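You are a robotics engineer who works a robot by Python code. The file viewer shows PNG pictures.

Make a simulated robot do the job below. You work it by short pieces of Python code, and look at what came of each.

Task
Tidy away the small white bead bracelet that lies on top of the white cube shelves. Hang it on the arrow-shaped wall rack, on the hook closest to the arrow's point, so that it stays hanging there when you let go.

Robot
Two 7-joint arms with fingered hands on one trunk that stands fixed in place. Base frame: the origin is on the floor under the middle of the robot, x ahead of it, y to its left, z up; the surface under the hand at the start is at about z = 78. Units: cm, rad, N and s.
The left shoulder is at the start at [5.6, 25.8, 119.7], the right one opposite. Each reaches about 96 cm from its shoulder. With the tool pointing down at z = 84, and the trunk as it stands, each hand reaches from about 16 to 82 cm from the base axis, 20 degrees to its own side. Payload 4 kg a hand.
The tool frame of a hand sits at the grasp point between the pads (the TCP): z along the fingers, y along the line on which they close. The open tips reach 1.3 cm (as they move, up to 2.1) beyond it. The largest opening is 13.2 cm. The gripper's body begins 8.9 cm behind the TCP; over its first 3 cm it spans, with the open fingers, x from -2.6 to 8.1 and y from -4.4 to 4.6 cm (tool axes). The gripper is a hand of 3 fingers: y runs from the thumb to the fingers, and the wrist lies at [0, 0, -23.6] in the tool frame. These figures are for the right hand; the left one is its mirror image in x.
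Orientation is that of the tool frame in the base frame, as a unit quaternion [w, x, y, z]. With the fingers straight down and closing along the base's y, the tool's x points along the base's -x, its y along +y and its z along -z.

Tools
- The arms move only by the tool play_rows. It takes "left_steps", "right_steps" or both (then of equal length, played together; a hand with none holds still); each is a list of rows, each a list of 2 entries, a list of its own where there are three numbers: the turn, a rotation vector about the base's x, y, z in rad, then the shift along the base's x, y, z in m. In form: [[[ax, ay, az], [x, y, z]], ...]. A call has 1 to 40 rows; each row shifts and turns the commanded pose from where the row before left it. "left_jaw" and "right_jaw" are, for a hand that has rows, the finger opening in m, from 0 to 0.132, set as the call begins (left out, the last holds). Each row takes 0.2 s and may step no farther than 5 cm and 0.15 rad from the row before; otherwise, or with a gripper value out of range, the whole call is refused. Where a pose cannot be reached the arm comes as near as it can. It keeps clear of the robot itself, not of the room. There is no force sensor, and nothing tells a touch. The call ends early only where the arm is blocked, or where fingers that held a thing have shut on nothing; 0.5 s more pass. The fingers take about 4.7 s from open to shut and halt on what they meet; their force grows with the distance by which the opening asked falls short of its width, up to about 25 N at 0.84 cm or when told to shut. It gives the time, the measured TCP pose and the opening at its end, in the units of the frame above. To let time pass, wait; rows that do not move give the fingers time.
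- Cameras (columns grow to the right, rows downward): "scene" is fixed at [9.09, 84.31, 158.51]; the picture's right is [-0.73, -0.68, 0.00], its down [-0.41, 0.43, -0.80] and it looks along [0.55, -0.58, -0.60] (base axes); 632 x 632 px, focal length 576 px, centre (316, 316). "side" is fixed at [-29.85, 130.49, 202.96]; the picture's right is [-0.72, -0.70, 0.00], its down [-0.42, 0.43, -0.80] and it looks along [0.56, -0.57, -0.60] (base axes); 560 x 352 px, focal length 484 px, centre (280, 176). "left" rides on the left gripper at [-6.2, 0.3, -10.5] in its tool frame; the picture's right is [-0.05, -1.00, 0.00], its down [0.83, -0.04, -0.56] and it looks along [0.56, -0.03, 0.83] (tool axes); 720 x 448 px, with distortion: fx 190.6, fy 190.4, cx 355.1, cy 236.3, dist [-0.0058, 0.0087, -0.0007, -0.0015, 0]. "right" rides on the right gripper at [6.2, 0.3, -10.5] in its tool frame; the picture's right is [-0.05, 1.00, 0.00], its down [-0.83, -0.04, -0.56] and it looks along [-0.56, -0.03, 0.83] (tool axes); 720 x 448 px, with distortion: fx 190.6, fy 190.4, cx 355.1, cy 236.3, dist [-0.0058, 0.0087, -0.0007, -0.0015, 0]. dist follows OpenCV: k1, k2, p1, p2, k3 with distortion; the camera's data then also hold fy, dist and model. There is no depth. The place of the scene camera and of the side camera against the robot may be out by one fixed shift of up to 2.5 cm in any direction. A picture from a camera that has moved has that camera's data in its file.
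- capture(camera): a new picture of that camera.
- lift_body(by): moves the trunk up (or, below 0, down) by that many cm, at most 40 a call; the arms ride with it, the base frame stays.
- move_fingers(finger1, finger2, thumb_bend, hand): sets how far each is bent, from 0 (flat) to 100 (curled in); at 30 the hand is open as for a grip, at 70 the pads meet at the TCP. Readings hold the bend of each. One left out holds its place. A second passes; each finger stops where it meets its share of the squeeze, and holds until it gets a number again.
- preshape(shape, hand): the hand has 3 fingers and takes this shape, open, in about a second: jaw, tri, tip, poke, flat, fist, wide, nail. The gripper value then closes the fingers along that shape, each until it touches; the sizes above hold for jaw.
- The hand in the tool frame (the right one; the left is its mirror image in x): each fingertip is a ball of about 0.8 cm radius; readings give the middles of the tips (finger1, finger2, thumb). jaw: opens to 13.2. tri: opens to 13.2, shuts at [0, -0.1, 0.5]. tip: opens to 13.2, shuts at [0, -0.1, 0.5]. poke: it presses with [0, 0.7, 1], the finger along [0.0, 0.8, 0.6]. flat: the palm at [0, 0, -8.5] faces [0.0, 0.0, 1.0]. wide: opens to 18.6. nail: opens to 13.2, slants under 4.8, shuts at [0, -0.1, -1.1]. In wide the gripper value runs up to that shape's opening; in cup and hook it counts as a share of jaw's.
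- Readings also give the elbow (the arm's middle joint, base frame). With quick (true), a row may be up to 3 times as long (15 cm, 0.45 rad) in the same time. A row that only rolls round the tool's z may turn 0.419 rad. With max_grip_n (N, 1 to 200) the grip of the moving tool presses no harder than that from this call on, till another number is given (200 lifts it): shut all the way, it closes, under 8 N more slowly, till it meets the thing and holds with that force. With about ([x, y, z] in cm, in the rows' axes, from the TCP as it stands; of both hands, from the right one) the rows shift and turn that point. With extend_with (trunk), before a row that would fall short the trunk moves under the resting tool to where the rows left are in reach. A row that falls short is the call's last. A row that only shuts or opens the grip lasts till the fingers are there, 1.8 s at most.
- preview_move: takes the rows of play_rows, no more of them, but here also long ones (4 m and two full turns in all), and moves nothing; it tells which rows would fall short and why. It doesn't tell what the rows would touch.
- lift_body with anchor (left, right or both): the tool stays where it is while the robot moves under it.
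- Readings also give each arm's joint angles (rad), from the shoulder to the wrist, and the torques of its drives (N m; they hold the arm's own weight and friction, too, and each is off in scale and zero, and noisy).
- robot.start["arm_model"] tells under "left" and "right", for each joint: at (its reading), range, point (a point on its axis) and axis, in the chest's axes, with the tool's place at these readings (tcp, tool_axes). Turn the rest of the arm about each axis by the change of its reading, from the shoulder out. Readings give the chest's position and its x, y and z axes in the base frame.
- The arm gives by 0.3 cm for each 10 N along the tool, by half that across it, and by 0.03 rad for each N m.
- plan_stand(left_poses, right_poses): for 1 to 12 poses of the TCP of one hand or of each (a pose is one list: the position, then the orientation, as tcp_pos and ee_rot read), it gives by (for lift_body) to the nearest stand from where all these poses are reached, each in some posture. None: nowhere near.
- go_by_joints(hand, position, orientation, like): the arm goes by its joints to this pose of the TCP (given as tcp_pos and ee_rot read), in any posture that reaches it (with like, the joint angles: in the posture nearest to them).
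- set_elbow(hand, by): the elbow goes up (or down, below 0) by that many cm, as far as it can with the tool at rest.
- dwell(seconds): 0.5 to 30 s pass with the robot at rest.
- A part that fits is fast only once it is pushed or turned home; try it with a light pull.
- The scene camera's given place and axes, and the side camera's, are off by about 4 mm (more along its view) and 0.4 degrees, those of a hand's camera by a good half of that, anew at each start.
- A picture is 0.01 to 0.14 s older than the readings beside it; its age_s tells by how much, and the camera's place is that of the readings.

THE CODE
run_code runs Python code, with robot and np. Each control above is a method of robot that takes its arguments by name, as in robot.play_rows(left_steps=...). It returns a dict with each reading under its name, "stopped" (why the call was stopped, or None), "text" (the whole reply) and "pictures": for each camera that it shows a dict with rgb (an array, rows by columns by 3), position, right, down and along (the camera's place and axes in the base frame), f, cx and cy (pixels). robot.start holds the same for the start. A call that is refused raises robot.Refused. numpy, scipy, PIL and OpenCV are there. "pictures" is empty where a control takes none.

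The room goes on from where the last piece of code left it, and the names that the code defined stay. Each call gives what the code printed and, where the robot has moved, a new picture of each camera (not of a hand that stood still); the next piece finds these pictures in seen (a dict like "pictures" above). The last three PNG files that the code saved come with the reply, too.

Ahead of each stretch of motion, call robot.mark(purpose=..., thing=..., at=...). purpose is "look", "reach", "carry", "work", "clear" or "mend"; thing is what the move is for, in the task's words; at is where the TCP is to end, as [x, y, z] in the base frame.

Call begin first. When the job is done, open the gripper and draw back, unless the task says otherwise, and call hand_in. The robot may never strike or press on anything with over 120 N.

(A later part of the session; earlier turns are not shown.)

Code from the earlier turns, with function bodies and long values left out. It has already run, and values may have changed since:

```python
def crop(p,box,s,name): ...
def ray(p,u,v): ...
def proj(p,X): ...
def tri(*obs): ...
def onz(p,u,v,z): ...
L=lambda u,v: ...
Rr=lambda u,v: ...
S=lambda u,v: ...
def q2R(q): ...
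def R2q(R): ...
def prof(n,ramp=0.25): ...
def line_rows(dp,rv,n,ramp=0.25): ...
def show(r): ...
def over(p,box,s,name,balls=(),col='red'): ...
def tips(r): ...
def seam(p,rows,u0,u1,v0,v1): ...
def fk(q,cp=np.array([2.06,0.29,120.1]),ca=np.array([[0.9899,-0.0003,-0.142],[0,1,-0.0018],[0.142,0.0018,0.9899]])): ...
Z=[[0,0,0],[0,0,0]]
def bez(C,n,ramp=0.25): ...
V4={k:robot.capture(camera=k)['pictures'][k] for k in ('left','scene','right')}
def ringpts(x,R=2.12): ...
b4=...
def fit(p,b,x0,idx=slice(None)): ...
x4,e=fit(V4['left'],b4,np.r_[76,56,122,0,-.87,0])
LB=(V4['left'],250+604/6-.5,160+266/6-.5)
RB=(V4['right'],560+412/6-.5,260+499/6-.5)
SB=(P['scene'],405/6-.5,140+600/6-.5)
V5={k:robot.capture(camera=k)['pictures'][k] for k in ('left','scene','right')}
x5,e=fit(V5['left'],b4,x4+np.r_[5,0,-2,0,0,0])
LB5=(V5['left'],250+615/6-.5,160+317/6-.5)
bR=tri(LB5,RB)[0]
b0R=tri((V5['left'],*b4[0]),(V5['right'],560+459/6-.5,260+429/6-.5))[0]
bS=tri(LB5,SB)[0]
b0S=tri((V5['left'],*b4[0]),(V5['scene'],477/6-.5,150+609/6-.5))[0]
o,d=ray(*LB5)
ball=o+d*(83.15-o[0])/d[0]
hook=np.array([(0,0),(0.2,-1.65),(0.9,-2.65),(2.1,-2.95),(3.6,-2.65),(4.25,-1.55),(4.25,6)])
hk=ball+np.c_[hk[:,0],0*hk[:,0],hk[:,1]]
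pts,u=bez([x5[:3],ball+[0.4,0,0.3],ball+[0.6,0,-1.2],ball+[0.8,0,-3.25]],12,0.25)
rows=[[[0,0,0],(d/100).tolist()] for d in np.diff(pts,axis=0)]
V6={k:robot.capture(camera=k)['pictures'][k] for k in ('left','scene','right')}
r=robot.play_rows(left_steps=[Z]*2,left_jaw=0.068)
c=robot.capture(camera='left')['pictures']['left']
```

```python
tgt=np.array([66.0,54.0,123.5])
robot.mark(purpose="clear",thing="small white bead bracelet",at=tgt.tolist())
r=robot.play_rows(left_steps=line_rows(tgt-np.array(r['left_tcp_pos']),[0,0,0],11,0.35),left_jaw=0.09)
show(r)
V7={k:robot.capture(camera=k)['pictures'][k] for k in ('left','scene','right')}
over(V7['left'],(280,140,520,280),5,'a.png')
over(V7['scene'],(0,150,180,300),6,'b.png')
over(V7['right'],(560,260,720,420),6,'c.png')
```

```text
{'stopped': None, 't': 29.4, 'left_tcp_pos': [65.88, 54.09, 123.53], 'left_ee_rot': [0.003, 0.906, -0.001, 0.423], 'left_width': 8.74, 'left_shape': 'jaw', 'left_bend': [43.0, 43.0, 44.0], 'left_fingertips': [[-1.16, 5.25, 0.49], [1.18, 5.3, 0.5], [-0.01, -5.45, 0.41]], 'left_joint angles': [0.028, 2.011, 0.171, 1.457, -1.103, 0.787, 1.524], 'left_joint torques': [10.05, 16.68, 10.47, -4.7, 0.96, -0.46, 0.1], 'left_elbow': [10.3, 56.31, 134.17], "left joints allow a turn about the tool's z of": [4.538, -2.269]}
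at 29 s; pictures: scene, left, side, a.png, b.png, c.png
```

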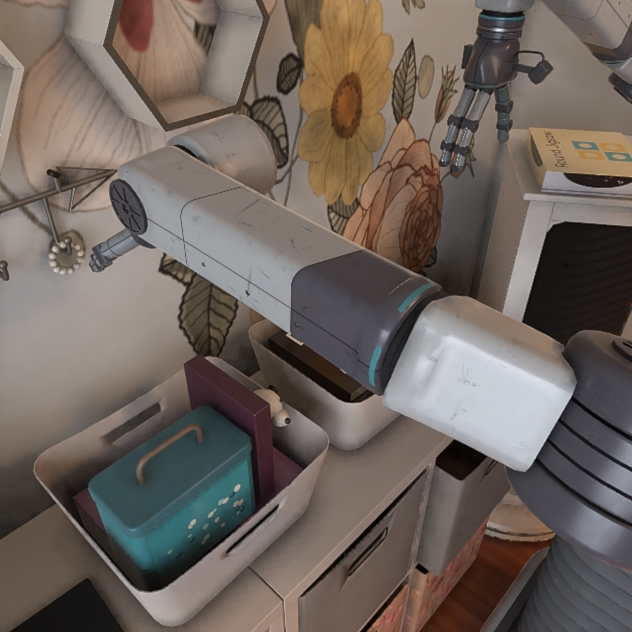

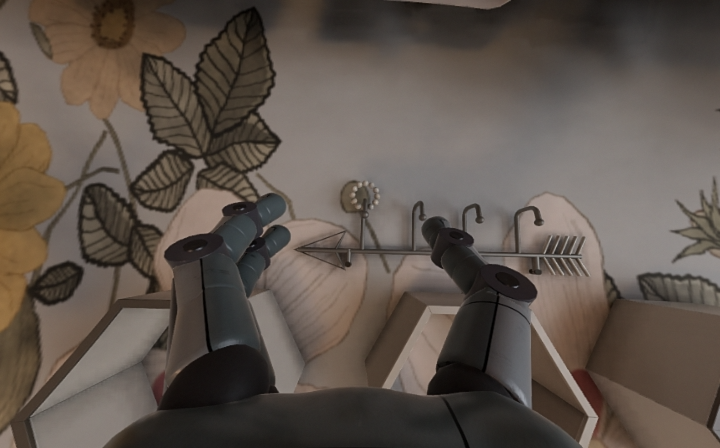

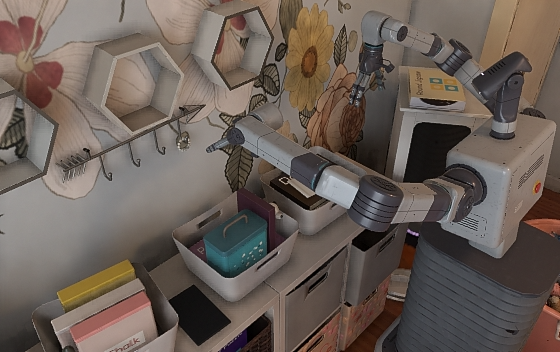

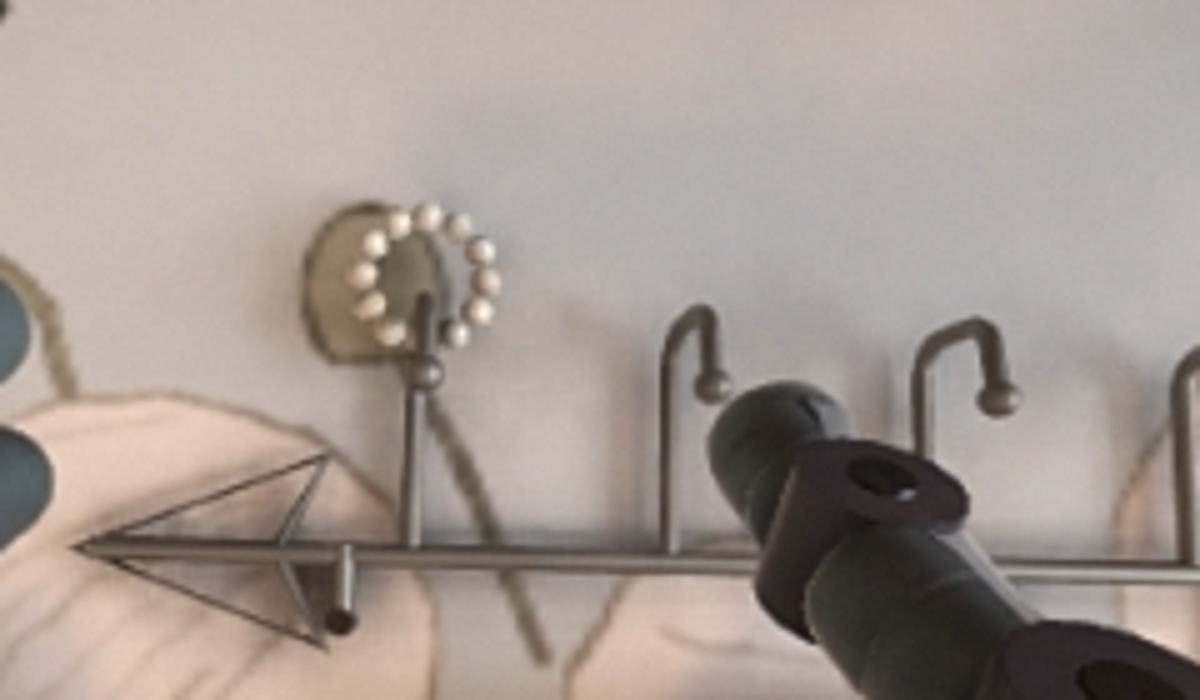

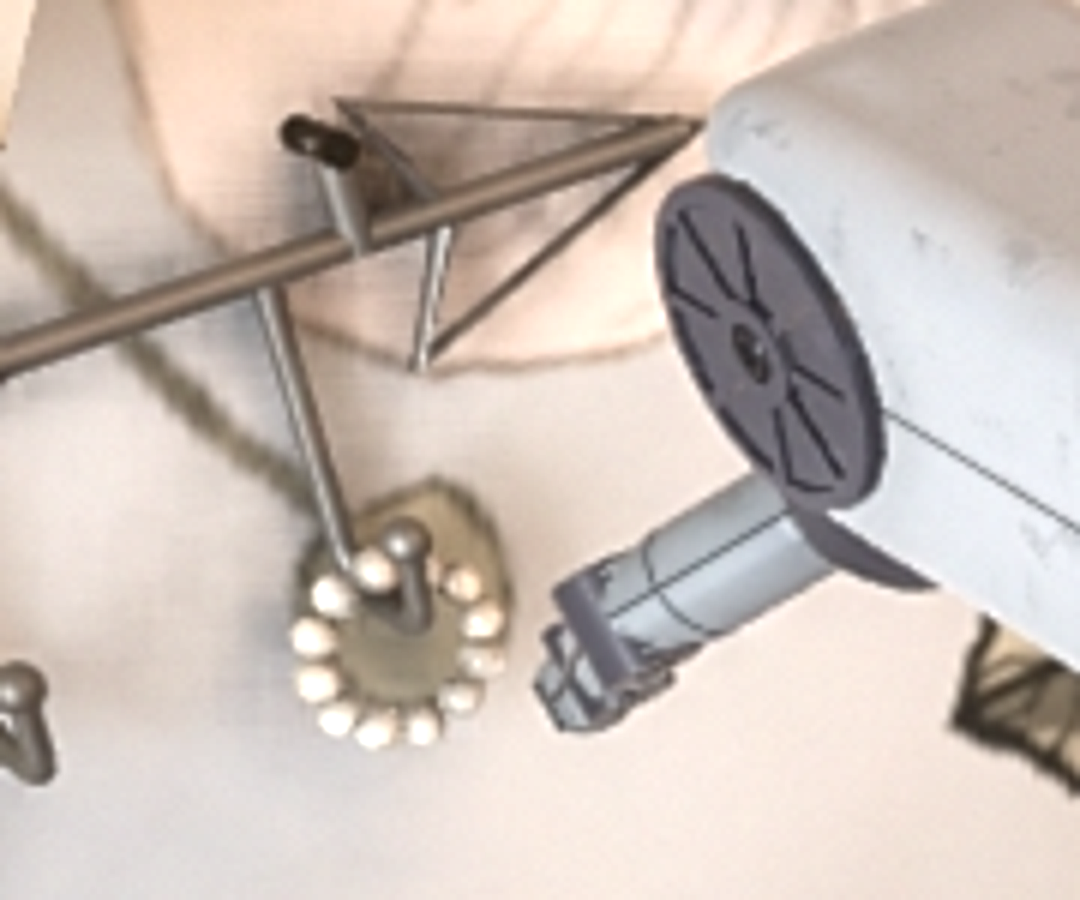

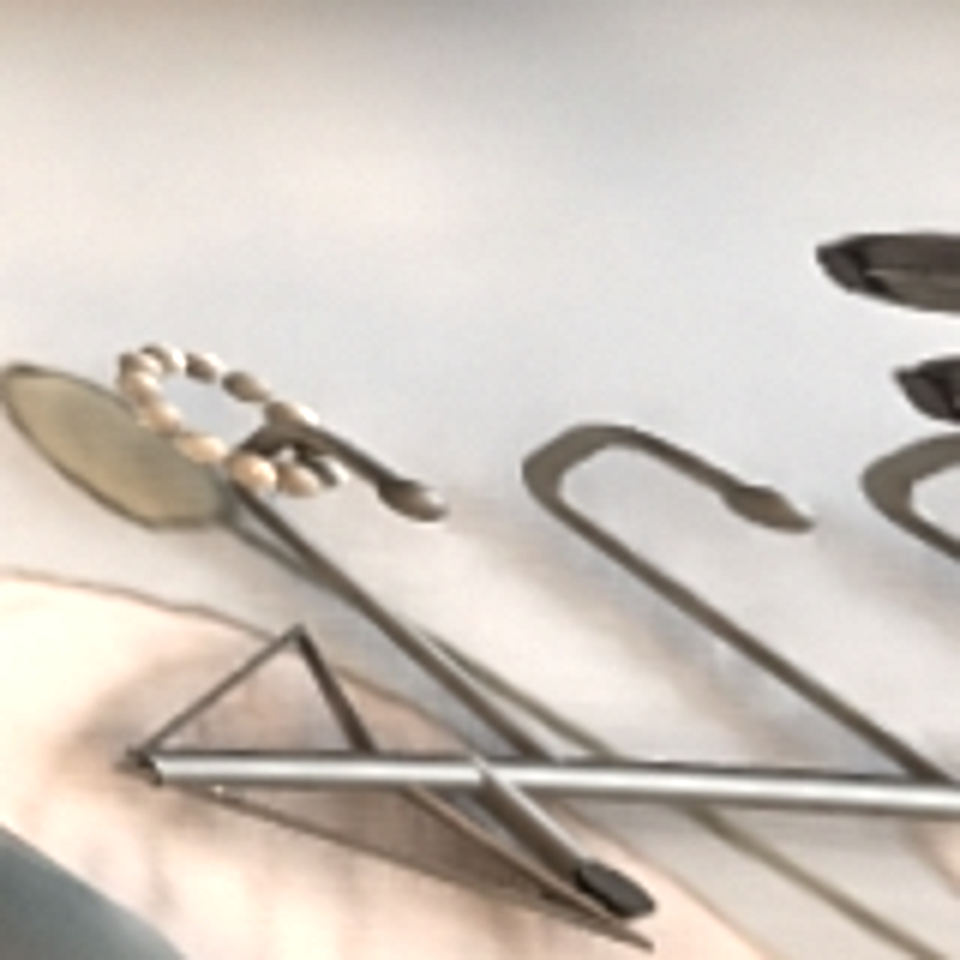

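Request:
hand_in()

```text
Handed in.
```

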